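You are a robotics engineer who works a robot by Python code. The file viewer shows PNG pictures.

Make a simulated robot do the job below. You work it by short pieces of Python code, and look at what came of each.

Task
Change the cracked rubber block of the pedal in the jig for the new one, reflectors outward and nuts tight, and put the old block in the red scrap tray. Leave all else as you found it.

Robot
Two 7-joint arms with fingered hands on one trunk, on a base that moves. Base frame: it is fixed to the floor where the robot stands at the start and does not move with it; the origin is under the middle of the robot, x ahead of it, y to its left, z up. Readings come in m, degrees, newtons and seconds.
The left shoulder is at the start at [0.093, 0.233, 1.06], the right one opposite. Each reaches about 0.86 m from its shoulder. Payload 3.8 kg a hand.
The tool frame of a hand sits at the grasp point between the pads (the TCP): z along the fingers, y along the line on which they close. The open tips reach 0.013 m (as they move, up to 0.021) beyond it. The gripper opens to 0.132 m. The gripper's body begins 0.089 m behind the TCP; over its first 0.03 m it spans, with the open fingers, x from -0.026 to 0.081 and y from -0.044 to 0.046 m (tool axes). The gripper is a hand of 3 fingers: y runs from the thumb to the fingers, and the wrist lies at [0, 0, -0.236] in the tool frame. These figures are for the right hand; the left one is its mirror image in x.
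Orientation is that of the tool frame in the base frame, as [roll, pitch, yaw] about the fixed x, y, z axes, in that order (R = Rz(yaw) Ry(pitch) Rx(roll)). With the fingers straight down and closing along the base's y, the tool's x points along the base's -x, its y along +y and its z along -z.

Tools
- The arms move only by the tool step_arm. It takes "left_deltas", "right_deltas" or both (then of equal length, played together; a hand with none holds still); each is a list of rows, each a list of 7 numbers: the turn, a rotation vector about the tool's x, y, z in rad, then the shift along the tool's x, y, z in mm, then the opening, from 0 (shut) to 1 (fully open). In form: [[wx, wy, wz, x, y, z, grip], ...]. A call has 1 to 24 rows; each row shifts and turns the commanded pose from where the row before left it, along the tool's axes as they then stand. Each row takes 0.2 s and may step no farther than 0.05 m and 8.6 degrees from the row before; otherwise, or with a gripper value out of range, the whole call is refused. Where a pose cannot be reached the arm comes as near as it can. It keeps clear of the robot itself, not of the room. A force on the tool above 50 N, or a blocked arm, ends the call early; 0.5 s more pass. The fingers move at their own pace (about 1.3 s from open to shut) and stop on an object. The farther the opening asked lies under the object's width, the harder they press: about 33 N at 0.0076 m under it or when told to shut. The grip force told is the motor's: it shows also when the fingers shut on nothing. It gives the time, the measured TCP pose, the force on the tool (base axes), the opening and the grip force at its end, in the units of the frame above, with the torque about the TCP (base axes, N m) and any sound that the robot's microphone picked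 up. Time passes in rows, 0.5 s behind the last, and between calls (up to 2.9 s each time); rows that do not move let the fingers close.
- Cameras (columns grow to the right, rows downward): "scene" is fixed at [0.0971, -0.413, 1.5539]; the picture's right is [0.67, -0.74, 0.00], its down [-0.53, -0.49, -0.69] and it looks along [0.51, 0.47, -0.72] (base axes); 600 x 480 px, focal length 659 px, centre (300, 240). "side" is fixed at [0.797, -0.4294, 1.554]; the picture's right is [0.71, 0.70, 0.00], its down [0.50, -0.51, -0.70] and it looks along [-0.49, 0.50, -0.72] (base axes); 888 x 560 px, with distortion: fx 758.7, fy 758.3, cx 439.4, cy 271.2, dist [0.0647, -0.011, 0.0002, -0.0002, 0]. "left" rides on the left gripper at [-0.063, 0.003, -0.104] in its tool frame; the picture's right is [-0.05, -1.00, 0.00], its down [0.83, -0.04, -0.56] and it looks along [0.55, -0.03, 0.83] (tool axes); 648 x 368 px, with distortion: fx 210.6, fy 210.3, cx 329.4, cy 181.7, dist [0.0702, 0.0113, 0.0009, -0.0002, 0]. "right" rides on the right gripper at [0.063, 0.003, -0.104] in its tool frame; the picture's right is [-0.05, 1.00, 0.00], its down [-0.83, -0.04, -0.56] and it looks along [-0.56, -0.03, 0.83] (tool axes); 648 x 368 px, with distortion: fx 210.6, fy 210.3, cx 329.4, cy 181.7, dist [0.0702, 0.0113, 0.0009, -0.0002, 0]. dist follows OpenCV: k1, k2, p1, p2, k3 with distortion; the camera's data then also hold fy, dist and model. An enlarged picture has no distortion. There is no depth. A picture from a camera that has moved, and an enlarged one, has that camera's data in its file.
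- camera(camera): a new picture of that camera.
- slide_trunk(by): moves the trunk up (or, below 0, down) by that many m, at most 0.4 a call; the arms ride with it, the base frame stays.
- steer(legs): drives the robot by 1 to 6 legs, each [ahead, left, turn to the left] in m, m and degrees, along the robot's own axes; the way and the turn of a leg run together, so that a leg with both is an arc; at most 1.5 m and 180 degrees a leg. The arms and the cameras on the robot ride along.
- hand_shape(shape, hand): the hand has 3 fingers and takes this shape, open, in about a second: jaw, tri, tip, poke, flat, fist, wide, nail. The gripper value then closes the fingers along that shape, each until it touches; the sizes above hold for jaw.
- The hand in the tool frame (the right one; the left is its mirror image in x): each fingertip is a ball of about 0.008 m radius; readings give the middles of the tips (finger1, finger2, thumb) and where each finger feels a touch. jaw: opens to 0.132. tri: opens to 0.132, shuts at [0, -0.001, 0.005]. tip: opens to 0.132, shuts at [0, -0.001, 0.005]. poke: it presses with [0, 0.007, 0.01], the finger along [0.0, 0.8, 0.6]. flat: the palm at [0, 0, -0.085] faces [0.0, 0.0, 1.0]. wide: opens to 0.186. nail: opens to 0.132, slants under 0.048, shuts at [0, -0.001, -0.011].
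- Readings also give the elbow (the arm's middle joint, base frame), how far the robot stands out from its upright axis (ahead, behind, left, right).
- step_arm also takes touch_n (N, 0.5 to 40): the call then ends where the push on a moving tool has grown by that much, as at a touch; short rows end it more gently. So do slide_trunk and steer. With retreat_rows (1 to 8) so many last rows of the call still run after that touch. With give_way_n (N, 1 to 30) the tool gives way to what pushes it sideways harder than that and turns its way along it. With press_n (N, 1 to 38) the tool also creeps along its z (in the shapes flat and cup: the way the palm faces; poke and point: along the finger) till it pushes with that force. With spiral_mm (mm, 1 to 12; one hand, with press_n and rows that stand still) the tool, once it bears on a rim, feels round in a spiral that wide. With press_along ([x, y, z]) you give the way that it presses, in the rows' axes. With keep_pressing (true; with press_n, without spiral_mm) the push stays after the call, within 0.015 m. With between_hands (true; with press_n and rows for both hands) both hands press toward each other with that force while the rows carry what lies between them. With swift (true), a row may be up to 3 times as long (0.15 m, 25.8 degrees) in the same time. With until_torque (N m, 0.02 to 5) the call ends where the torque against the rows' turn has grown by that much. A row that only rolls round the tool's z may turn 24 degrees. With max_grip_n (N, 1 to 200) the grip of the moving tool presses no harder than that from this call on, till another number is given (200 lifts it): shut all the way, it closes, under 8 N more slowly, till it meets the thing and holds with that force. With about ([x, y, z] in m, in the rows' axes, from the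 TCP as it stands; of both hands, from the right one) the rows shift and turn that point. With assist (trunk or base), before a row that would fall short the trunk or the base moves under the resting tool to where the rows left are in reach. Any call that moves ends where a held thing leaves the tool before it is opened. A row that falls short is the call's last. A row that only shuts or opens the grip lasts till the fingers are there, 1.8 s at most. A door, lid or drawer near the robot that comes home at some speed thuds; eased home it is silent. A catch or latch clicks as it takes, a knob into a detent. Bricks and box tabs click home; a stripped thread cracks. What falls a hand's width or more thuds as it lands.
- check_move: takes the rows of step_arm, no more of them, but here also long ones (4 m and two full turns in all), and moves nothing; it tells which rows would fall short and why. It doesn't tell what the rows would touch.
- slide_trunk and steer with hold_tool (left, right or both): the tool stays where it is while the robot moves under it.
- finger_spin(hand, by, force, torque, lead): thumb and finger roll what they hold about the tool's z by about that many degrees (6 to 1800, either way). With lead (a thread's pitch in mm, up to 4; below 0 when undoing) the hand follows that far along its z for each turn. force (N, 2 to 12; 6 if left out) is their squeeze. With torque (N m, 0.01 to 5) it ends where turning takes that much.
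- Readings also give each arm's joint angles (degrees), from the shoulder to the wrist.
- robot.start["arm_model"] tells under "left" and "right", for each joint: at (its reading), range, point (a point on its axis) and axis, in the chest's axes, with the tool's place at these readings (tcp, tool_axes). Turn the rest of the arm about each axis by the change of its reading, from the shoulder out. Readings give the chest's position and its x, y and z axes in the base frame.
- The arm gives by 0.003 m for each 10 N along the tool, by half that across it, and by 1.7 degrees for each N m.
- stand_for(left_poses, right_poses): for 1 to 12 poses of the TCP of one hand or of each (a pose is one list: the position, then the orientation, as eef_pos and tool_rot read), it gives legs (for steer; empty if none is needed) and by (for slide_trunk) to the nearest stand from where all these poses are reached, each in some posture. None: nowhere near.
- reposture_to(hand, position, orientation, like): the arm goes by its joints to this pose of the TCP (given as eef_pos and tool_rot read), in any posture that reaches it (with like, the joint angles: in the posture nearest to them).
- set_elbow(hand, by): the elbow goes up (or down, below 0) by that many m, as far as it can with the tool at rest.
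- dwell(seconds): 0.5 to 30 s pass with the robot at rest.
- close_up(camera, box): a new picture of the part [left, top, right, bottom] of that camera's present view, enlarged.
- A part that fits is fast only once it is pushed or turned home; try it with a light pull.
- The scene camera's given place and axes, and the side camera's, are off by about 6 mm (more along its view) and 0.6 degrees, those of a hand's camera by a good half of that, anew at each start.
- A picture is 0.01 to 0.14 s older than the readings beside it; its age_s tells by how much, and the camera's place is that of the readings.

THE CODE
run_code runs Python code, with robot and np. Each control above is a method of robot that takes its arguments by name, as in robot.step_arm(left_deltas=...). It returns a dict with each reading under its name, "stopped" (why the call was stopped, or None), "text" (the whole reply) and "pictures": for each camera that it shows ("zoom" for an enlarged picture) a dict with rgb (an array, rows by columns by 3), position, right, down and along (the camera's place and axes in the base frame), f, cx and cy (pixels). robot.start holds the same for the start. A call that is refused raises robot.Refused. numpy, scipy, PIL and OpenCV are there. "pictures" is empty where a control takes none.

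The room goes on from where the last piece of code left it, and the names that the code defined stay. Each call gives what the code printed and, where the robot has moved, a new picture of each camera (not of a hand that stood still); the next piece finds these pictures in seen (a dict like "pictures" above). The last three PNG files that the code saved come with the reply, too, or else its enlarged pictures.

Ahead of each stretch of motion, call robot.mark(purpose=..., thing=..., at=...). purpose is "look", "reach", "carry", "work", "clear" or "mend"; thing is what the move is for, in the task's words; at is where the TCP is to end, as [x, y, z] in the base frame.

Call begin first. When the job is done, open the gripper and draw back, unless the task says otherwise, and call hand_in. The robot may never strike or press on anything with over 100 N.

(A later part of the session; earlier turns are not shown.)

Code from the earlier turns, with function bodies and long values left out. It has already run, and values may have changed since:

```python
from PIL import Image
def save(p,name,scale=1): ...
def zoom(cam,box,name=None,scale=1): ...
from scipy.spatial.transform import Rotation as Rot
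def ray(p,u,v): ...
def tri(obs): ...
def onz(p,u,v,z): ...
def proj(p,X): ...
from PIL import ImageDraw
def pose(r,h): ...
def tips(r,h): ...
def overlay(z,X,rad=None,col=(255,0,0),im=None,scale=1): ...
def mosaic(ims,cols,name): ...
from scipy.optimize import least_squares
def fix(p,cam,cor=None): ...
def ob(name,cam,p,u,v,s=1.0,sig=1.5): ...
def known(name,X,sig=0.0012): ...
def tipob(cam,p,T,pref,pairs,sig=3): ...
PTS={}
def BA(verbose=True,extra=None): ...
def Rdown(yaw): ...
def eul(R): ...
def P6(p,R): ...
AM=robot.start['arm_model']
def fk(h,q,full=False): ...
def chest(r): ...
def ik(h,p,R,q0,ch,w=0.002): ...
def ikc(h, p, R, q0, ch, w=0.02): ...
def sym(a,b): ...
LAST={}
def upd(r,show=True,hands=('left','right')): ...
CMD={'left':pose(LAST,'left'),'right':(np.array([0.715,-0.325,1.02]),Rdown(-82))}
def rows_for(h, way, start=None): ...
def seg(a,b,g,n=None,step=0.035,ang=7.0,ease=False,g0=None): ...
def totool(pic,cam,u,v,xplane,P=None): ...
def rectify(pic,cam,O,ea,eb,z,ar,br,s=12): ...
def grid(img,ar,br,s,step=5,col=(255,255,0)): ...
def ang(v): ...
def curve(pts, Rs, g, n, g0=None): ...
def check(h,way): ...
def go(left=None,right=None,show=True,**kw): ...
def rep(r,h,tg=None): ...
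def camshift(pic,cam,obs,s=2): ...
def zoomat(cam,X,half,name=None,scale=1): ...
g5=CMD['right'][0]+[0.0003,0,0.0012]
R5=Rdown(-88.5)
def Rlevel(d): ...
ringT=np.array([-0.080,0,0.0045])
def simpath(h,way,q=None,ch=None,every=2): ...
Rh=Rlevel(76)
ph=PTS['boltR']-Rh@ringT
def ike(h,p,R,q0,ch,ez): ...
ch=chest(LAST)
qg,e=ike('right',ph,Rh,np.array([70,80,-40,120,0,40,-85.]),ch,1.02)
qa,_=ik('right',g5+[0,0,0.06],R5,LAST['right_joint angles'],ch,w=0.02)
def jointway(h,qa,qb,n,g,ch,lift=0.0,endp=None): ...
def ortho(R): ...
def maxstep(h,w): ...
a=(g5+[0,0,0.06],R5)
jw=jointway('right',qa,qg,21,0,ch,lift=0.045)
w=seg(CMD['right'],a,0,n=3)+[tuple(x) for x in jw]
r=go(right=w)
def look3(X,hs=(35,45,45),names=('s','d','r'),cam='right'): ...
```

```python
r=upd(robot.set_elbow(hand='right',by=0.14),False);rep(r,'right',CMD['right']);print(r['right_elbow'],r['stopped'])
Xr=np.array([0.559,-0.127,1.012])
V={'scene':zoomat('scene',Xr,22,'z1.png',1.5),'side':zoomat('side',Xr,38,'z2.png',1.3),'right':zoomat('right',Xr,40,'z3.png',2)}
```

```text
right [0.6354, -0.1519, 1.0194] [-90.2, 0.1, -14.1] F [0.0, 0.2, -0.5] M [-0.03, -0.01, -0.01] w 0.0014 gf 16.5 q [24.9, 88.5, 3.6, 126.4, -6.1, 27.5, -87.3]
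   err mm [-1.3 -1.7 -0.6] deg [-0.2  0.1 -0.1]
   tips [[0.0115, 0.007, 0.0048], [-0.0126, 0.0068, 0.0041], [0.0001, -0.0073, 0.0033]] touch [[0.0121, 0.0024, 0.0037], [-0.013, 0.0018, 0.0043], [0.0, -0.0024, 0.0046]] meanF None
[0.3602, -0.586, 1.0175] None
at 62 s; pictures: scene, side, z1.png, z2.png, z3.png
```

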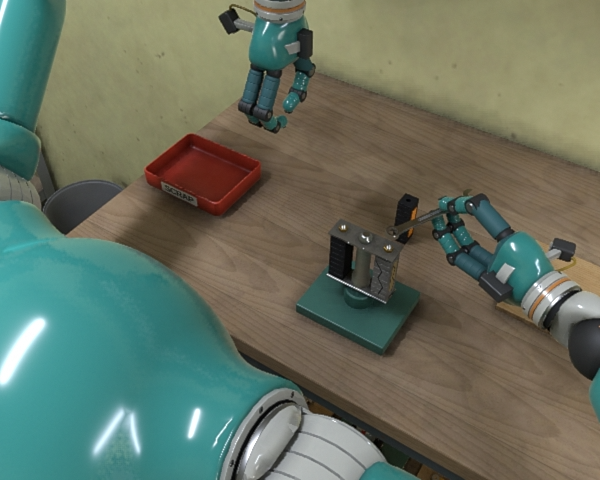

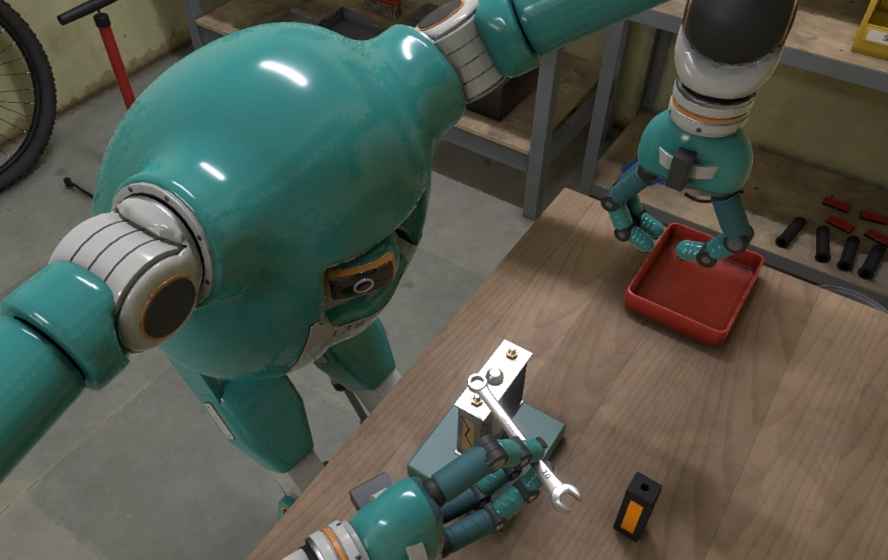

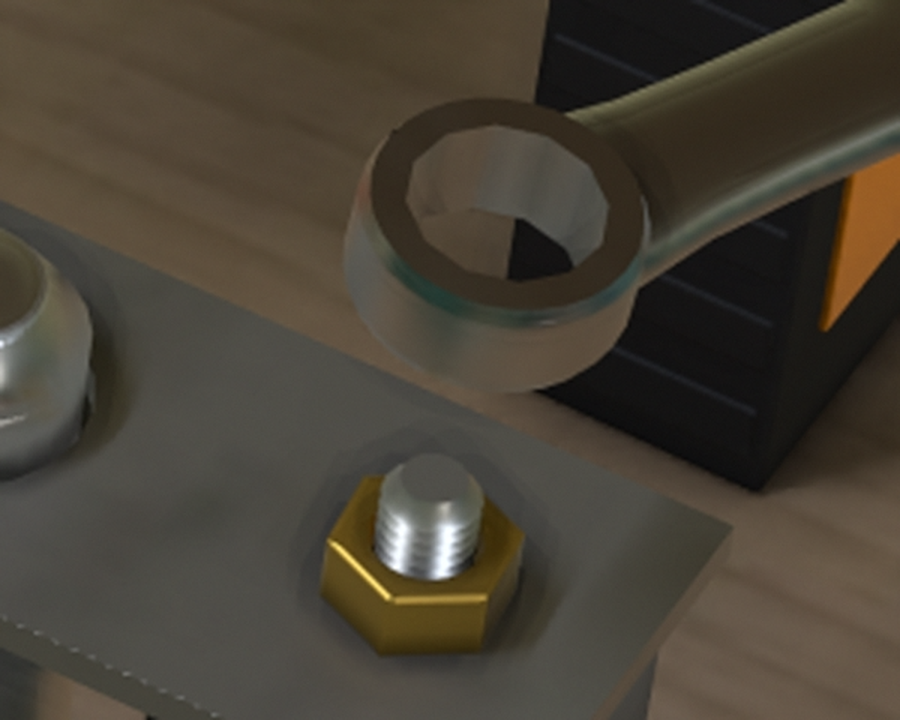

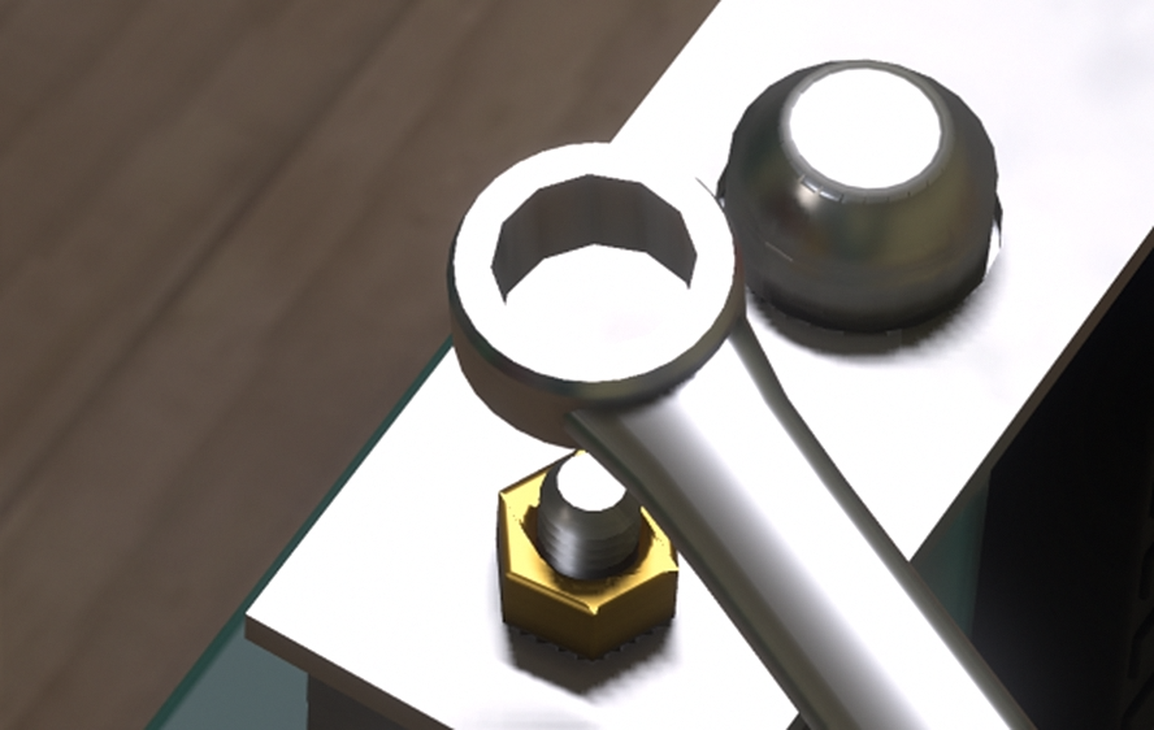

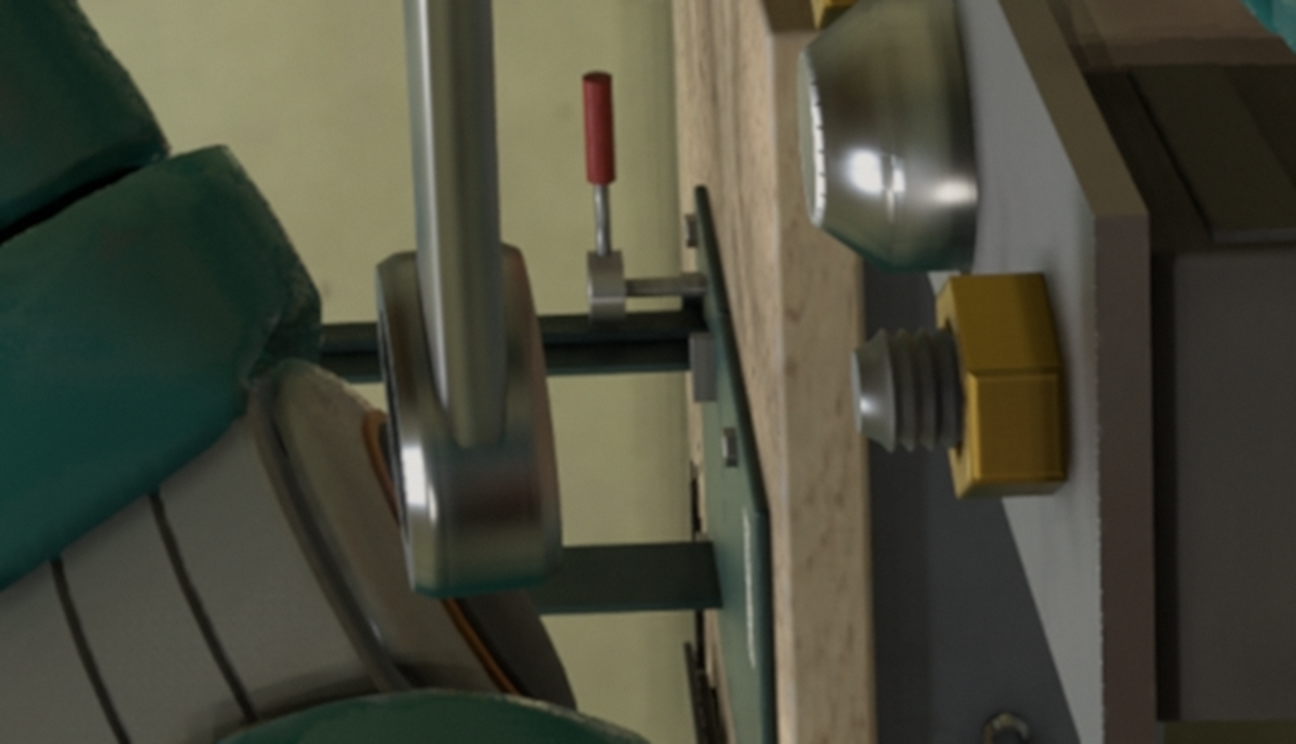

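```python
def fitpoly(obs,c0,n,r0,ang0,h0,freetilt=True,fixr=False):
    # obs: (pic(fixed),scale,[(u,v,level)]) level 0 top,1 bottom ; vertices matched to nearest
    def verts(x):
        R=Rot.from_rotvec([x[3],x[4],0]).as_matrix()@Rot.from_euler('z',x[5]).as_matrix()
        a=np.arange(n)*2*np.pi/n
        V0=np.stack([x[6]*np.cos(a),x[6]*np.sin(a),0*a],1)
        return [x[:3]/1000+(V0-[0,0,l*x[7]])@R.T/1000 for l in(0,1)],R
    def f(x):
        Vs,_=verts(x);r=[]
        for pic,s,pts in obs:
            pp=[proj(pic,v)*s for v in Vs]
            for u,v,l in pts:
                d=pp[l]-[u,v];r+=list(d[np.argmin(np.linalg.norm(d,axis=1))]/2)
        r+=[(x[7]-h0)/0.5,(x[6]-r0)/(0.02 if fixr else 0.5)]
        r+=[x[3]*(1 if freetilt else 1e4),x[4]*(1 if freetilt else 1e4)]
        return np.array(r)
    s=least_squares(f,np.array(list(np.array(c0)*1000)+[0,0,np.radians(ang0),r0,h0]))
    x=s.x;return x[:3]/1000,verts(x)[1],x[6],x[7],np.sqrt(np.mean(s.fun**2))*2
FS,FD,FR=fix(V['scene'],'scene'),fix(V['side'],'side'),fix(V['right'],'right')
ro=[(FS,1.5,[(u,v,0) for u,v in[(497,125),(548,137),(588,167),(608,209),(601,249),(567,277),(516,283),(463,270),(424,239),(406,197),(413,158),(447,131)]]),
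(FD,1.3,[(u,v,0) for u,v in[(593,174),(643,183),(681,213),(697,255),(540,189),(504,224),(491,268)]]+[(596,244,1),(545,259,1),(647,252,1)])]
c0=tri([(FS,506.5/1.5,203.5/1.5),(FD,594/1.3,262/1.3)]);print(c0)
c,Rr,rr,hh_,rms=fitpoly(ro,c0[0],12,5.7,-14,7);print('ring',c,'normal',Rr[:,2],'ang',ang(Rr[:,0]),rr,hh_,rms)
no=[(FS,1.5,[(333,541,0),(392,601,0),(486,599,0),(524,538,0),(368,477,0),(323,592,1),(381,654,1),(481,651,1)]),(FD,1.3,[(501,494,0),(508,574,0),(595,612,0),(677,570,0),(581,451,0),(503,622,1),(594,659,1),(676,615,1)])]
cn,Rn,rn,hn,rms=fitpoly(no,[0.5601,-0.1265,0.9958],6,5.7,16,4.8,False);print('nut',cn,ang(Rn[:,0]),rn,hn,rms)
print('bolt',tri([(FS,434/1.5,478/1.5),(FD,591/1.3,483/1.3)]),proj(FR,PTS['boltR'])*2,proj(FR,c)*2)
p,R=pose(LAST,'right');print('ring in tool',R.T@(c-p)*1000,R.T@Rr[:,2],R.T@Rr[:,0])
W={'scene':zoomat('scene',np.array([0.66,-0.15,1.02]),45,'z1.png',1.5),'side':zoomat('side',np.array([0.66,-0.15,1.02]),60,'z2.png',1.3),'right':zoomat('right',np.array([0.675,-0.157,1.02]),50,'z3.png',2)}
```

```text
(array([ 0.5607, -0.1283,  1.0246]), [0.0, 0.0])
ring [ 0.5607 -0.1283  1.0246] normal [-0.0158 -0.1198  0.9927] ang -15.713803079675012 5.771264938948837 7.499889292483521 1.1715163548760619
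nut [ 0.5605 -0.1267  0.9963] 16.147529667038814 5.617839551835847 4.5082517489066865 1.4791703132684917
bolt (array([ 0.5604, -0.1266,  1.0012]), [0.1, 0.1]) [[874.8074 341.3417]] [[392.0947 375.4297]]
ring in tool [-78.1639  -5.0448   4.6724] [ 0.0121 -0.9923 -0.1235] [ 0.9995  0.0157 -0.0281]
at 62 s; pictures: z1.png, z2.png, z3.png
```

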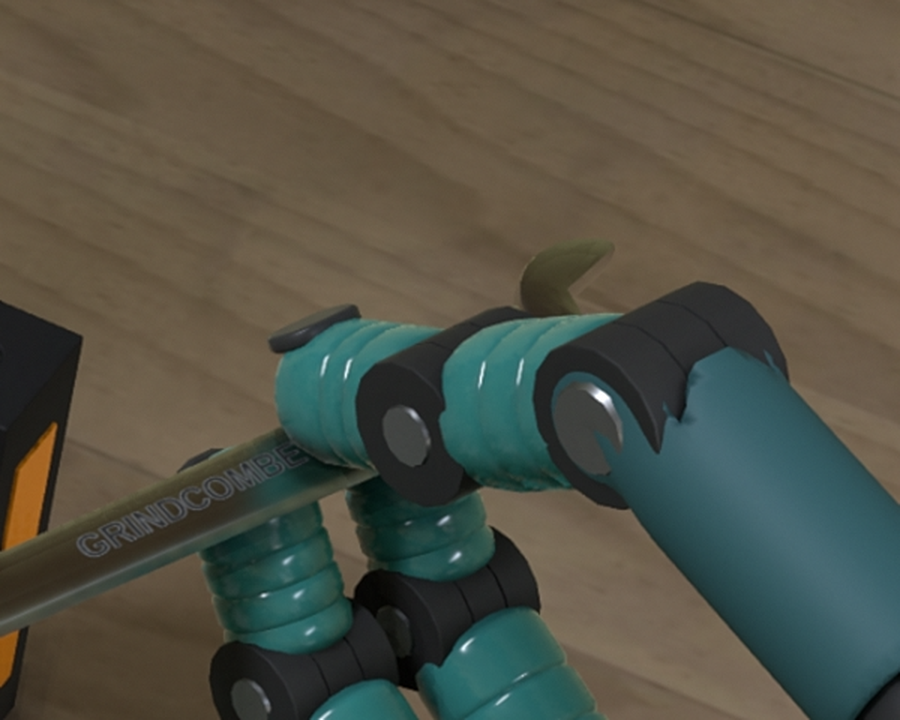

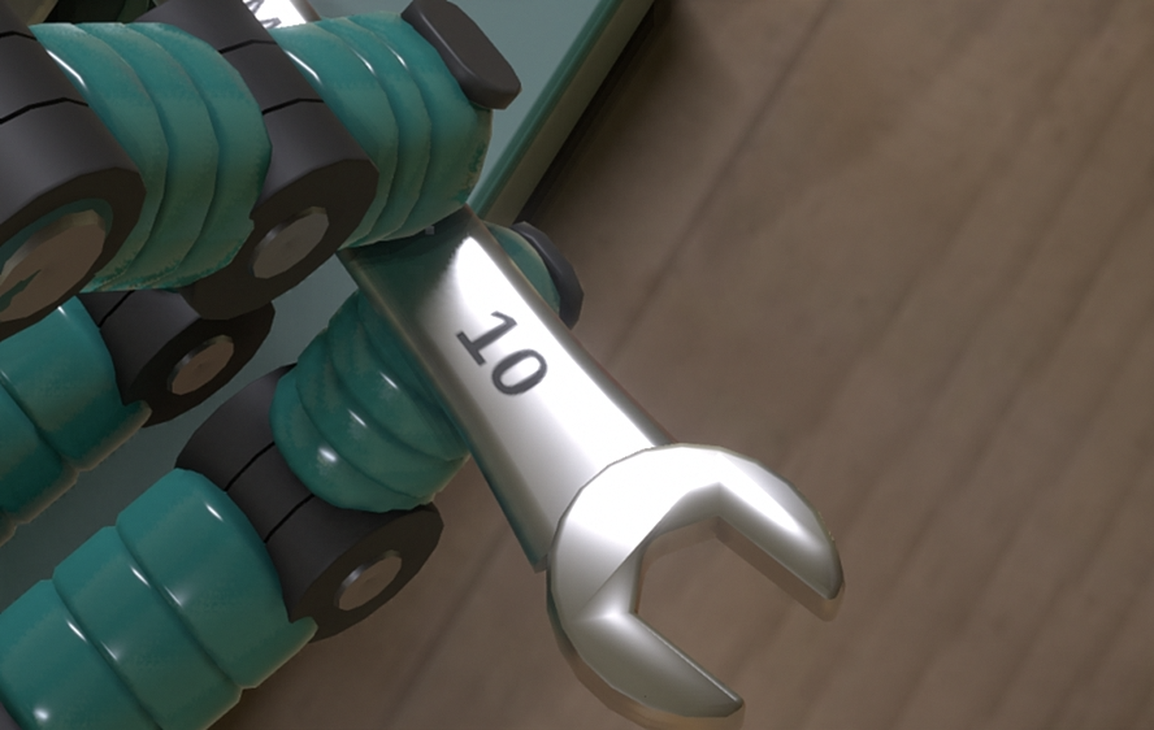

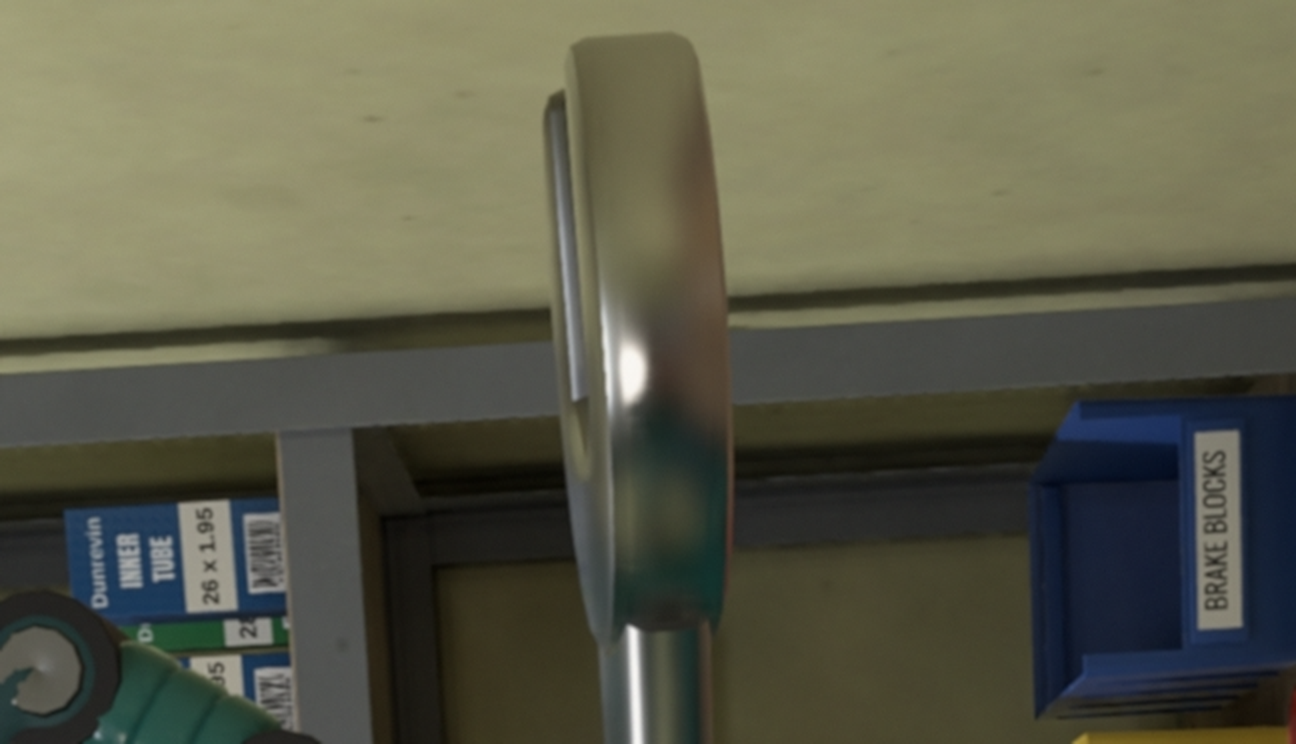

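```python
ringC=R.T@(c-p);Rrt=R.T@Rr      # ring top centre and ring axes in tool frame
NUT={'R':np.array([0.56045,-0.12665,0.9963])}
def Rz(a): return Rot.from_euler('z',a,degrees=True).as_matrix()
def sp_pose(xy,zbot,th):
    Rt=Rz(th)@Rrt.T;return np.array([xy[0],xy[1],zbot+0.0075])-Rt@ringC,Rt
a=sp_pose(NUT['R'],1.006,-13.85);b=sp_pose(NUT['R'],0.9985,-13.85)
robot.mark(purpose='work',thing='right nut',at=[float(x) for x in b[0]])
r=go(right=seg(CMD['right'],a,0,n=3))
r=go(right=seg(a,b,0,n=4),touch_n=1.5);print(r['right_elbow'])
p,R=pose(r,'right');print('ring by reading',(p+R@ringC-NUT['R'])*1000)
Xr=np.array([0.5605,-0.127,1.0])
V={'scene':zoomat('scene',Xr,18,'z1.png',1.5),'side':zoomat('side',Xr,30,'z2.png',1.3),'right':zoomat('right',Xr,35,'z3.png',2)}
```

```text
t 63.0 stopped: None
  right [0.6339, -0.1484, 1.0086] [-97.0, -0.5, -12.2] F [-0.2, -0.4, -1.1] M [0.03, -0.01, 0.0] w 0.0014 gf 17.2 q [28.2, 95.9, -0.6, 125.6, -5.6, 28.9, -86.2]
   err mm [-1.9 -0.2 -1.4] deg [ 0.1  0.2 -0.1]
   tips [[0.0115, 0.007, 0.0048], [-0.0126, 0.0068, 0.0041], [0.0001, -0.0073, 0.0033]] touch [[0.012, 0.0023, 0.0039], [-0.0125, 0.0012, 0.0045], [0.0003, -0.0021, 0.0044]] meanF None
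t 64.3 stopped: None
  right [0.6355, -0.1507, 1.0033] [-96.9, -0.6, -12.1] F [0.5, -0.4, -0.5] M [0.0, -0.03, -0.01] w 0.0014 gf 17.0 q [29.4, 95.0, -2.6, 125.1, -6.5, 29.2, -86.6]
   err mm [-0.3 -2.5  0.8] deg [0.2 0.  0. ]
   tips [[0.0115, 0.007, 0.0048], [-0.0126, 0.0068, 0.0041], [0.0001, -0.0073, 0.0033]] touch [[0.0117, 0.0019, 0.0036], [-0.0122, 0.0019, 0.0038], [-0.0002, -0.0024, 0.0042]] meanF None
[0.3653, -0.5808, 1.0544]
ring by reading [-0.3193 -2.5285 10.6282]
at 64 s; pictures: scene, right, side, z1.png, z2.png, z3.png
```

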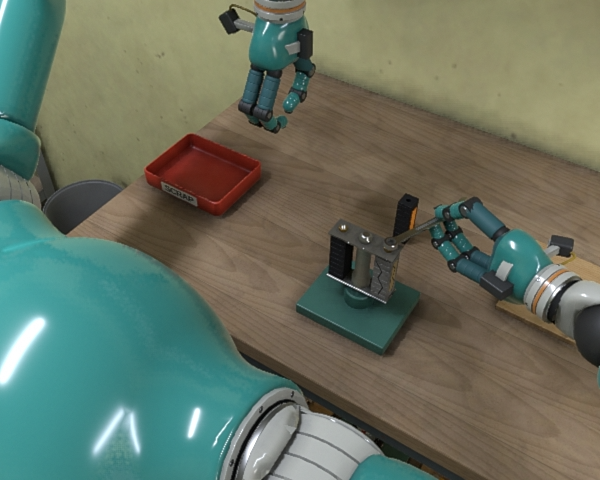

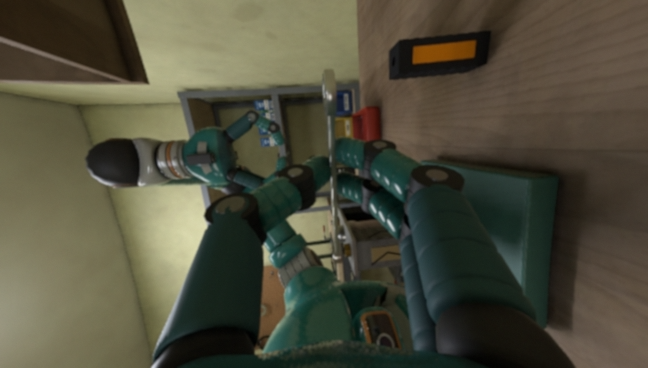

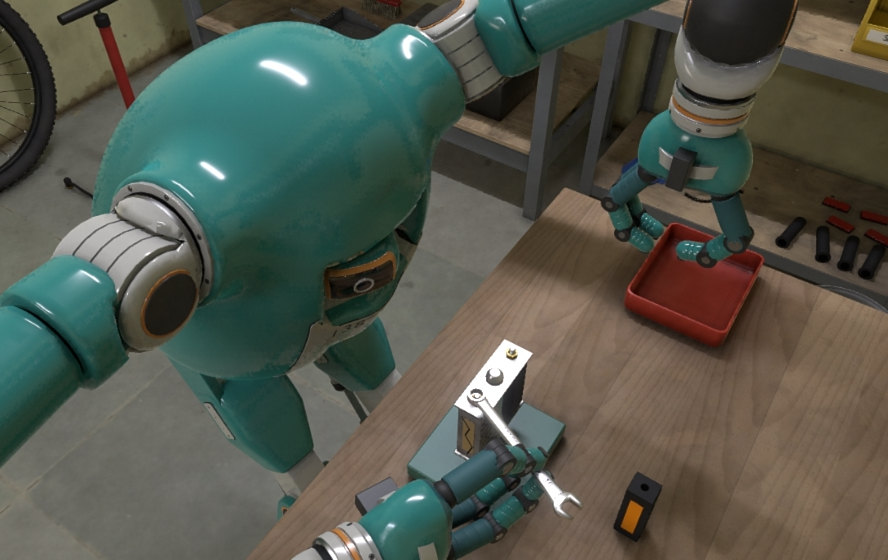

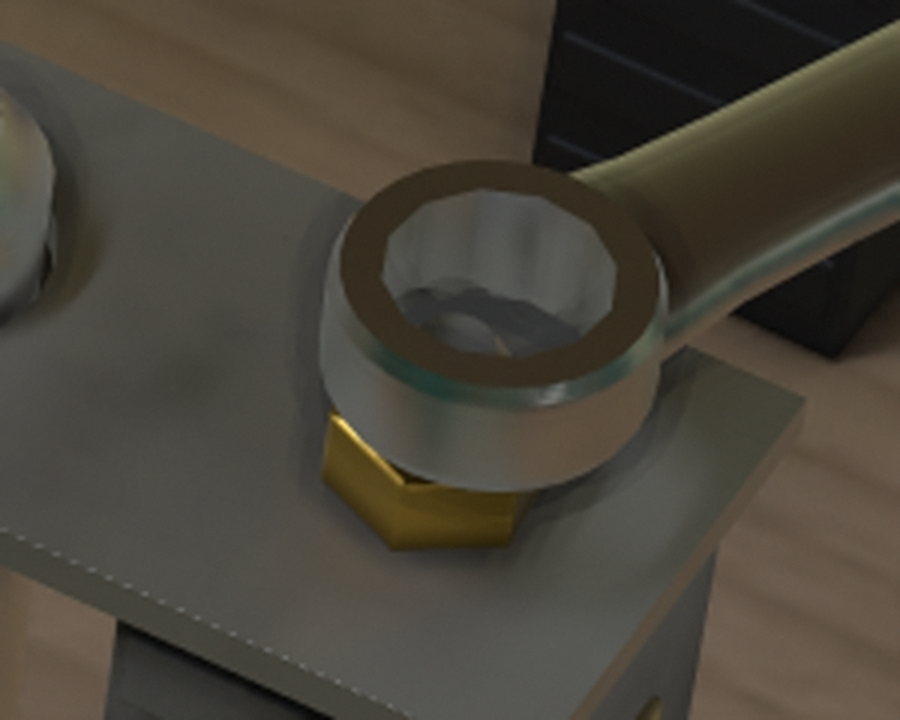

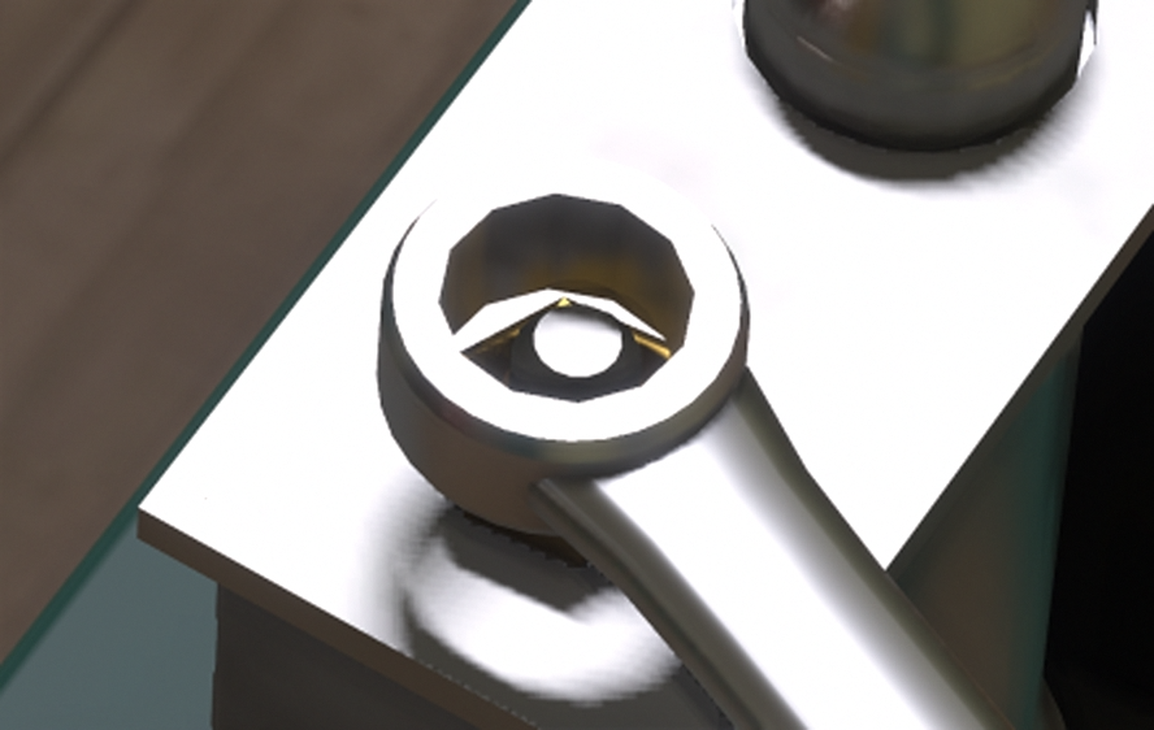

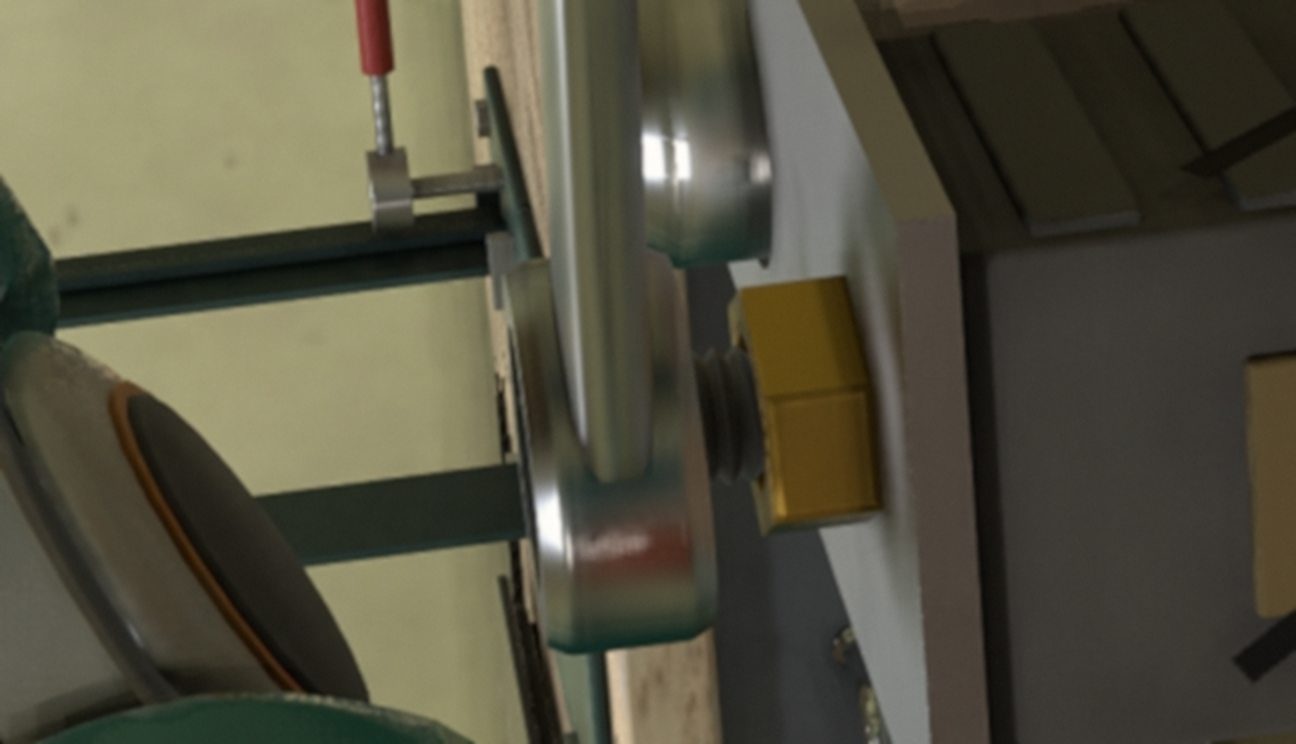

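```python
FS,FD,FR=fix(V['scene'],'scene'),fix(V['side'],'side'),fix(V['right'],'right')
ro=[(FS,1.5,[(u,v,0) for u,v in[(484,190),(545,197),(594,227),(617,269),(611,313),(573,345),(517,357),(454,350),(405,320),(382,276),(390,233),(427,202)]]),
(FD,1.3,[(u,v,0) for u,v in[(556,194),(621,205),(672,240),(694,292),(683,345),(641,386),(578,402),(512,390),(461,354),(440,301),(451,248),(494,210)]]+[(549,289,1),(612,300,1),(488,304,1)])]
c2,Rr2,rr,hh_,rms=fitpoly(ro,p+R@ringC,12,5.77,-14,7.5);print('ring',(c2-NUT['R'])*1000,'normal',Rr2[:,2],'ang',ang(Rr2[:,0]),rr,hh_,rms)
print('ring in tool',R.T@(c2-p)*1000,ringC*1000)
```

```text
ring [ 0.4396 -1.5682 10.5494] normal [-0.0097  0.0115  0.9999] ang -13.645754736156405 5.7377466055878825 7.421092661529786 1.2967081170406953
ring in tool [-77.624   -5.0928   5.7726] [-78.1639  -5.0448   4.6724]
at 64 s; pictures: none, as the robot has not moved
```

```python
from scipy.ndimage import gaussian_filter,map_coordinates
from scipy.optimize import minimize
def polyedges(n,r,z=0,k=4,a0=0):
    a=np.arange(n+1)*2*np.pi/n+a0;Vx=np.stack([r*np.cos(a),r*np.sin(a),0*a+z],1);P=[];T=[]
    for i in range(n):
        for s in (np.arange(k)+0.5)/k: P.append(Vx[i]*(1-s)+Vx[i+1]*s);T.append(Vx[i+1]-Vx[i])
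    return np.array(P),np.array(T)/np.linalg.norm(T,axis=1)[:,None]
def edgefit(views,P,T,c0,R0,dof=4,rng=1.5):
    # views: list of fixed pics ; P,T model edge points (m) and tangents
    def score(x,G):
        R=Rz(x[3])@Rot.from_rotvec([np.radians(x[4]),np.radians(x[5]),0]).as_matrix()@R0;X=c0+x[:3]/1000+P@R.T;s=0
        for pic,(gx,gy) in zip(views,G):
            uv=proj(pic,X)-0.5;t=proj(pic,X+T@R.T*1e-4)-0.5-uv;t/=np.linalg.norm(t,axis=1)[:,None]
            g=-t[:,1]*map_coordinates(gx,[uv[:,1],uv[:,0]],order=1)+t[:,0]*map_coordinates(gy,[uv[:,1],uv[:,0]],order=1)
            s+=np.mean(np.sqrt(np.abs(g)+1e-4))
        return -s
    def grads(sg):
        out=[]
        for pic in views:
            im=np.log(pic['rgb'].astype(float).mean(2)+20);k=sg*pic['f']/np.dot(c0-pic['position'],pic['along'])/1000
            out.append((gaussian_filter(im,k,order=(0,1))*k,gaussian_filter(im,k,order=(1,0))*k))
        return out
    G=grads(0.25);g=np.arange(-rng,rng+.01,0.5)
    x=min((np.array([a,b,c,0,0,0.]) for a in g for b in g for c in g),key=lambda x:score(x,G))
    for sg in(0.2,0.1):
        G=grads(sg);full=lambda y:np.concatenate([y,np.zeros(6-dof)])
        x=full(minimize(lambda y:score(full(y),G),x[:dof],method='Nelder-Mead',options=dict(initial_simplex=x[:dof]+np.vstack([np.zeros(dof),np.diag([.2,.2,.2,1.5,1.5,1.5][:dof])]),xatol=.01,fatol=1e-5)).x)
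    return c0+x[:3]/1000,Rz(x[3])@Rot.from_rotvec([np.radians(x[4]),np.radians(x[5]),0]).as_matrix()@R0
def dots(pic,X,scale=1,im=None,col=(255,0,0)):
    if im is None:
        im=Image.fromarray(pic['rgb']);im=im.resize((int(im.width*scale),int(im.height*scale)),Image.LANCZOS)
    d=ImageDraw.Draw(im)
    for u,v in proj(pic,X)*scale: d.ellipse([u-1.2,v-1.2,u+1.2,v+1.2],fill=col)
    return im
RP,RT_=polyedges(12,0.00575)
def seering(nut,dof=4,show=True):
    p,R=pose(LAST,'right');c0=p+R@ringC;Xr=NUT[nut]+[0,0,0.003]
    Vs=[fix(zoomat('scene',Xr,18),'scene'),fix(zoomat('side',Xr,30),'side')]
    c,Rr=edgefit(Vs,RP,RT_,c0,R@Rrt,dof)
    print('ring xy off',np.round((c-NUT[nut])[:2]*1000,2),'bottom above nut top',round((c[2]-0.0075-NUT[nut][2])*1000,2),'ang',round(ang(Rr[:,0]),1),'normal',np.round(Rr[:,2],3),'| in tool',np.round(R.T@(c-p)*1000,1))
    if show:
        hz=zoomat('right',Xr,35)
        mosaic([dots(v,c+RP@Rr.T) for v in Vs],2,'z1.png');save(hz,'z2.png',1.5)
    return c,Rr
c3,Rr3=seering('R',show=False)
off=np.append((c2-NUT['R'])[:2],0)
p0,R0=CMD['right'];p1=p0-off+[0,0,-0.0012]
r=go(right=[(p1,R0,0),(p1,R0,0)])
c3,Rr3=seering('R')
```

```text
ring xy off [ 0.46 -1.58] bottom above nut top 3.02 ang -14.2 normal [ 0.001 -0.004  1.   ] | in tool [-77.6  -5.1   5.8]
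t 64.7 stopped: None
  right [0.6355, -0.1476, 1.001] [-96.9, -0.6, -12.1] F [-0.1, 0.1, 0.1] M [0.0, 0.02, -0.01] w 0.0014 gf 16.8 q [30.2, 94.8, -3.5, 125.2, -6.8, 28.9, -86.6]
   err mm [ 0.1 -0.9 -0.3] deg [0.2 0.  0. ]
   tips [[0.0115, 0.007, 0.0048], [-0.0126, 0.0068, 0.0041], [0.0001, -0.0073, 0.0033]] touch [[0.0116, 0.0016, 0.0042], [-0.0112, 0.0023, 0.0038], [0.0001, -0.0029, 0.0042]] meanF None
ring xy off [ 0.51 -0.33] bottom above nut top 0.99 ang -13.0 normal [ 0.001 -0.004  1.   ] | in tool [-77.2  -5.1   4. ]
at 65 s; pictures: scene, side, z1.png, z2.png
```

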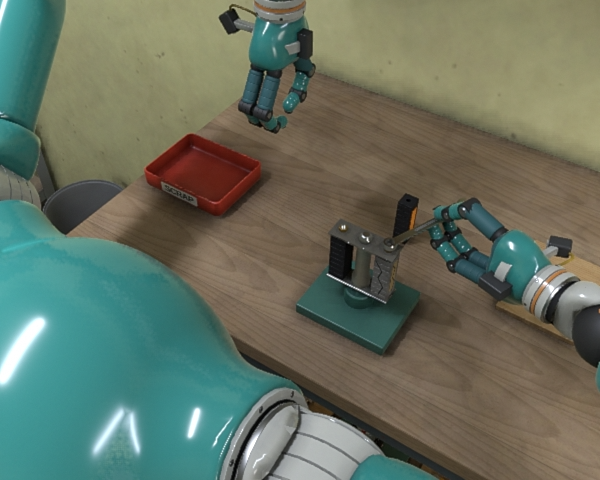

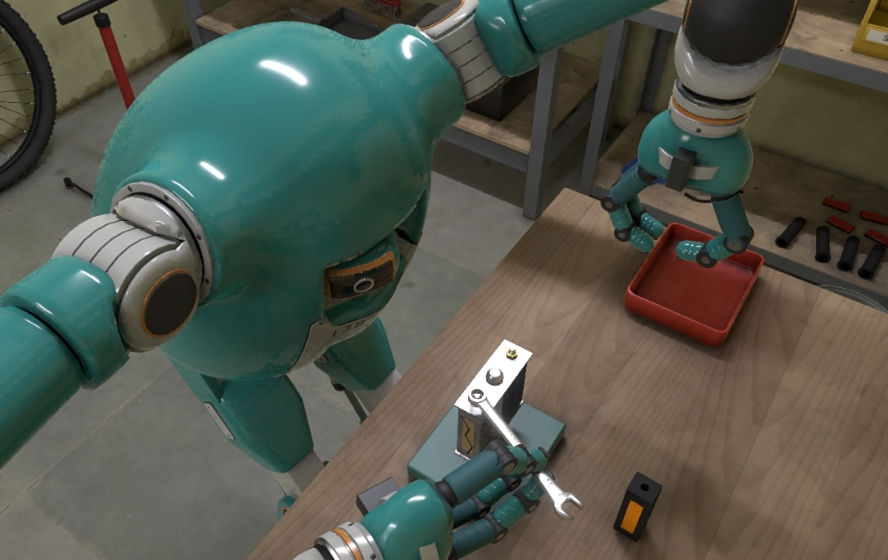

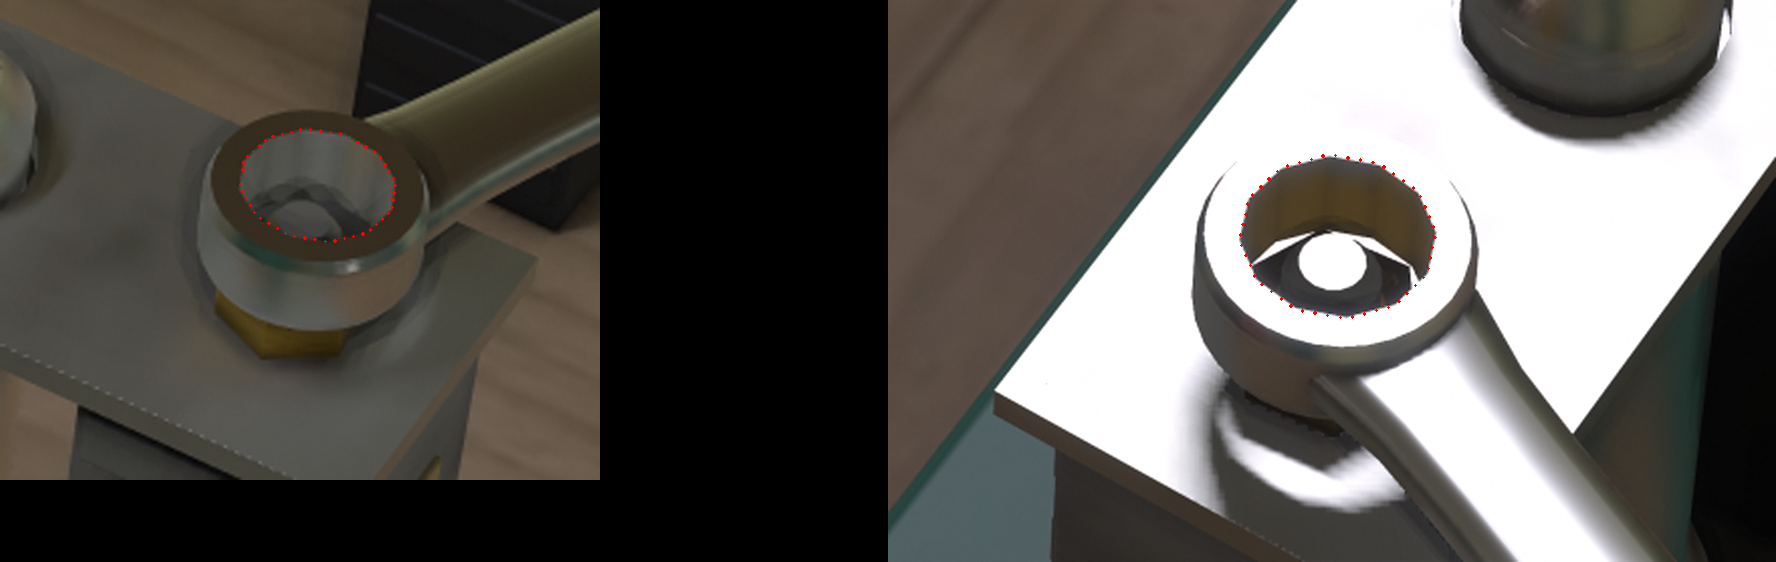

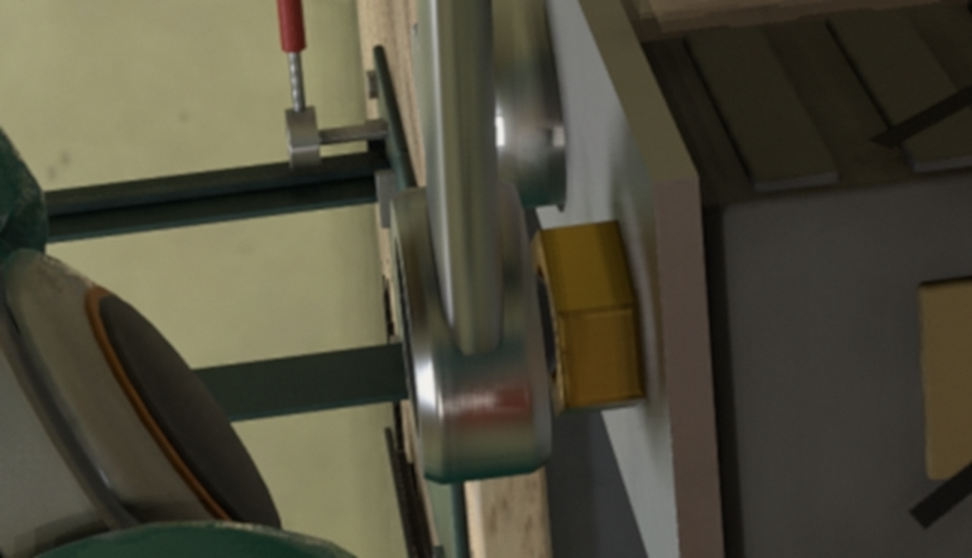

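```python
p0,R0=CMD['right'];p1=p0-np.append((c3-NUT['R'])[:2],0)
r=go(right=[(p1,R0,0)]+seg((p1,R0),(p1-[0,0,0.005],R0),0,n=5),touch_n=2)
c3,Rr3=seering('R')
```

```text
t 66.2 stopped: None
  right [0.6357, -0.1482, 0.9975] [-96.9, -0.6, -12.1] F [0.5, 0.1, 0.1] M [0.03, 0.05, 0.02] w 0.0013 gf 17.1 q [29.7, 94.3, -3.6, 125.4, -7.1, 28.8, -87.0]
   err mm [ 0.8 -1.9  1.2] deg [0.2 0.  0. ]
   tips [[0.0115, 0.007, 0.0048], [-0.0126, 0.0068, 0.0041], [0.0001, -0.0073, 0.0033]] touch [[0.0121, 0.002, 0.0042], [-0.0113, 0.0014, 0.003], [-0.0004, -0.0019, 0.0045]] meanF None
ring xy off [-1.47  0.91] bottom above nut top -1.93 ang -13.7 normal [ 0.001 -0.004  1.   ] | in tool [-79.7  -5.9   5.2]
at 66 s; pictures: scene, right, side, z1.png, z2.png
```

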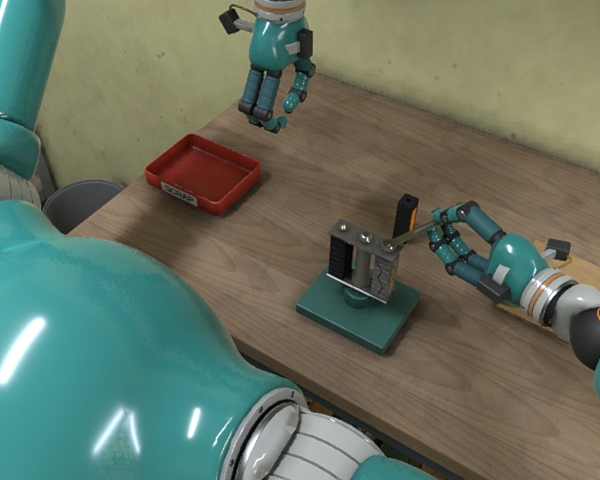

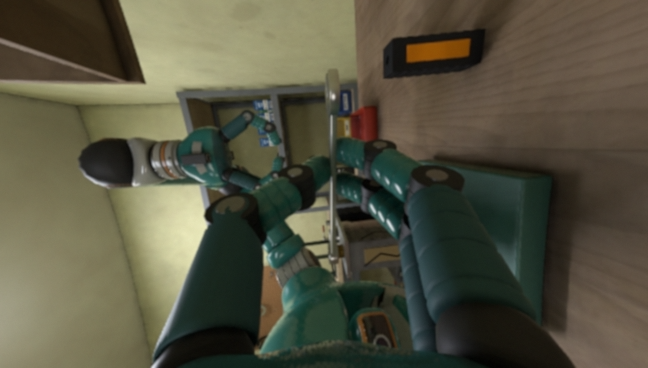

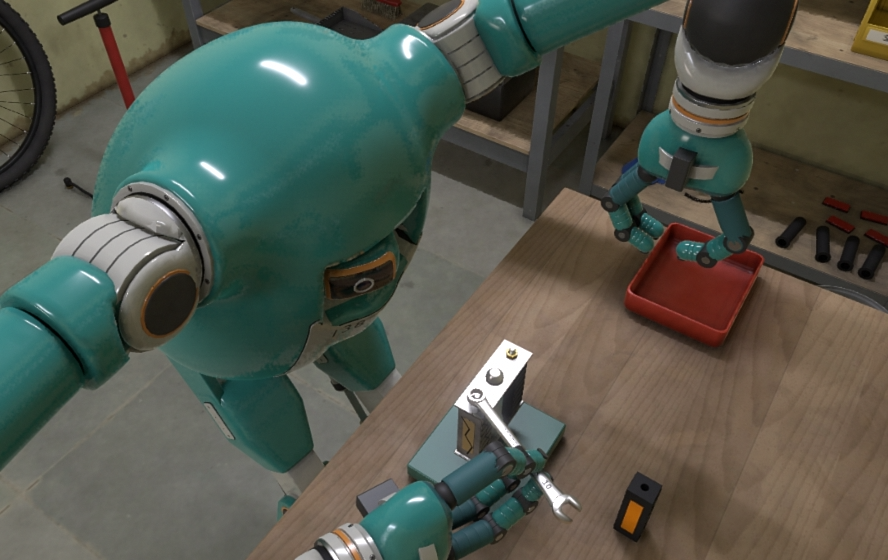

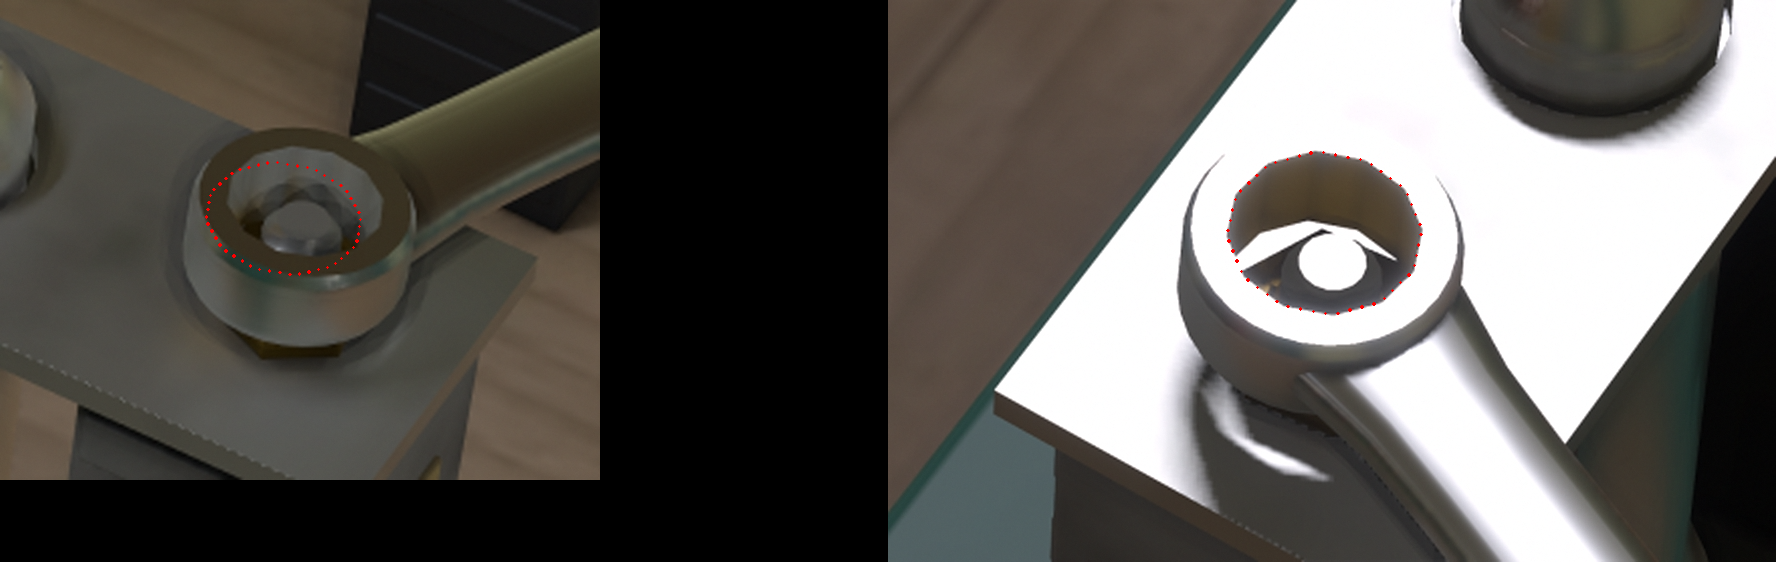

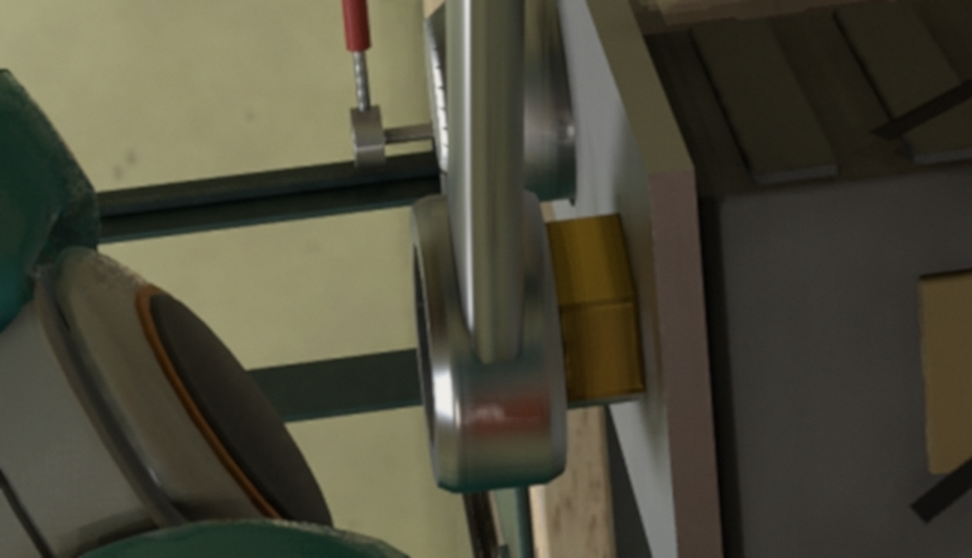

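```python
RP2,RT2=polyedges(48,0.0076,k=1)
RPP,RTT=np.vstack([RP,RP2]),np.vstack([RT_,RT2])
def seering(nut,dof=6,show=True,dz=None):
    p,R=pose(LAST,'right');c0=p+R@ringC;Xr=NUT[nut]+[0,0,0.003]
    if dz is not None: c0=NUT[nut]+[0,0,0.0075+dz/1000]
    Vs=[fix(zoomat('scene',Xr,18),'scene'),fix(zoomat('side',Xr,30),'side')]
    c,Rr=edgefit(Vs,RPP,RTT,c0,R@Rrt,dof)
    cb=c-Rr[:,2]*0.0075
    print('ring bottom xy off',np.round((cb-NUT[nut])[:2]*1000,2),'above nut top',round((cb[2]-NUT[nut][2])*1000,2),'ang',round(ang(Rr[:,0]),1),'normal',np.round(Rr[:,2],3),'| in tool',np.round(R.T@(c-p)*1000,1))
    if show:
        hz=zoomat('right',Xr,35)
        mosaic([dots(v,c+RPP@Rr.T) for v in Vs],2,'z1.png');save(hz,'z2.png',1.5)
    return cb,Rr
c3,Rr3=seering('R',dz=0)
```

```text
ring bottom xy off [-0.74 -0.08] above nut top -0.02 ang -12.7 normal [ 0.018 -0.014  1.   ] | in tool [-78.6  -7.7   4.1]
at 66 s; pictures: z1.png, z2.png
```

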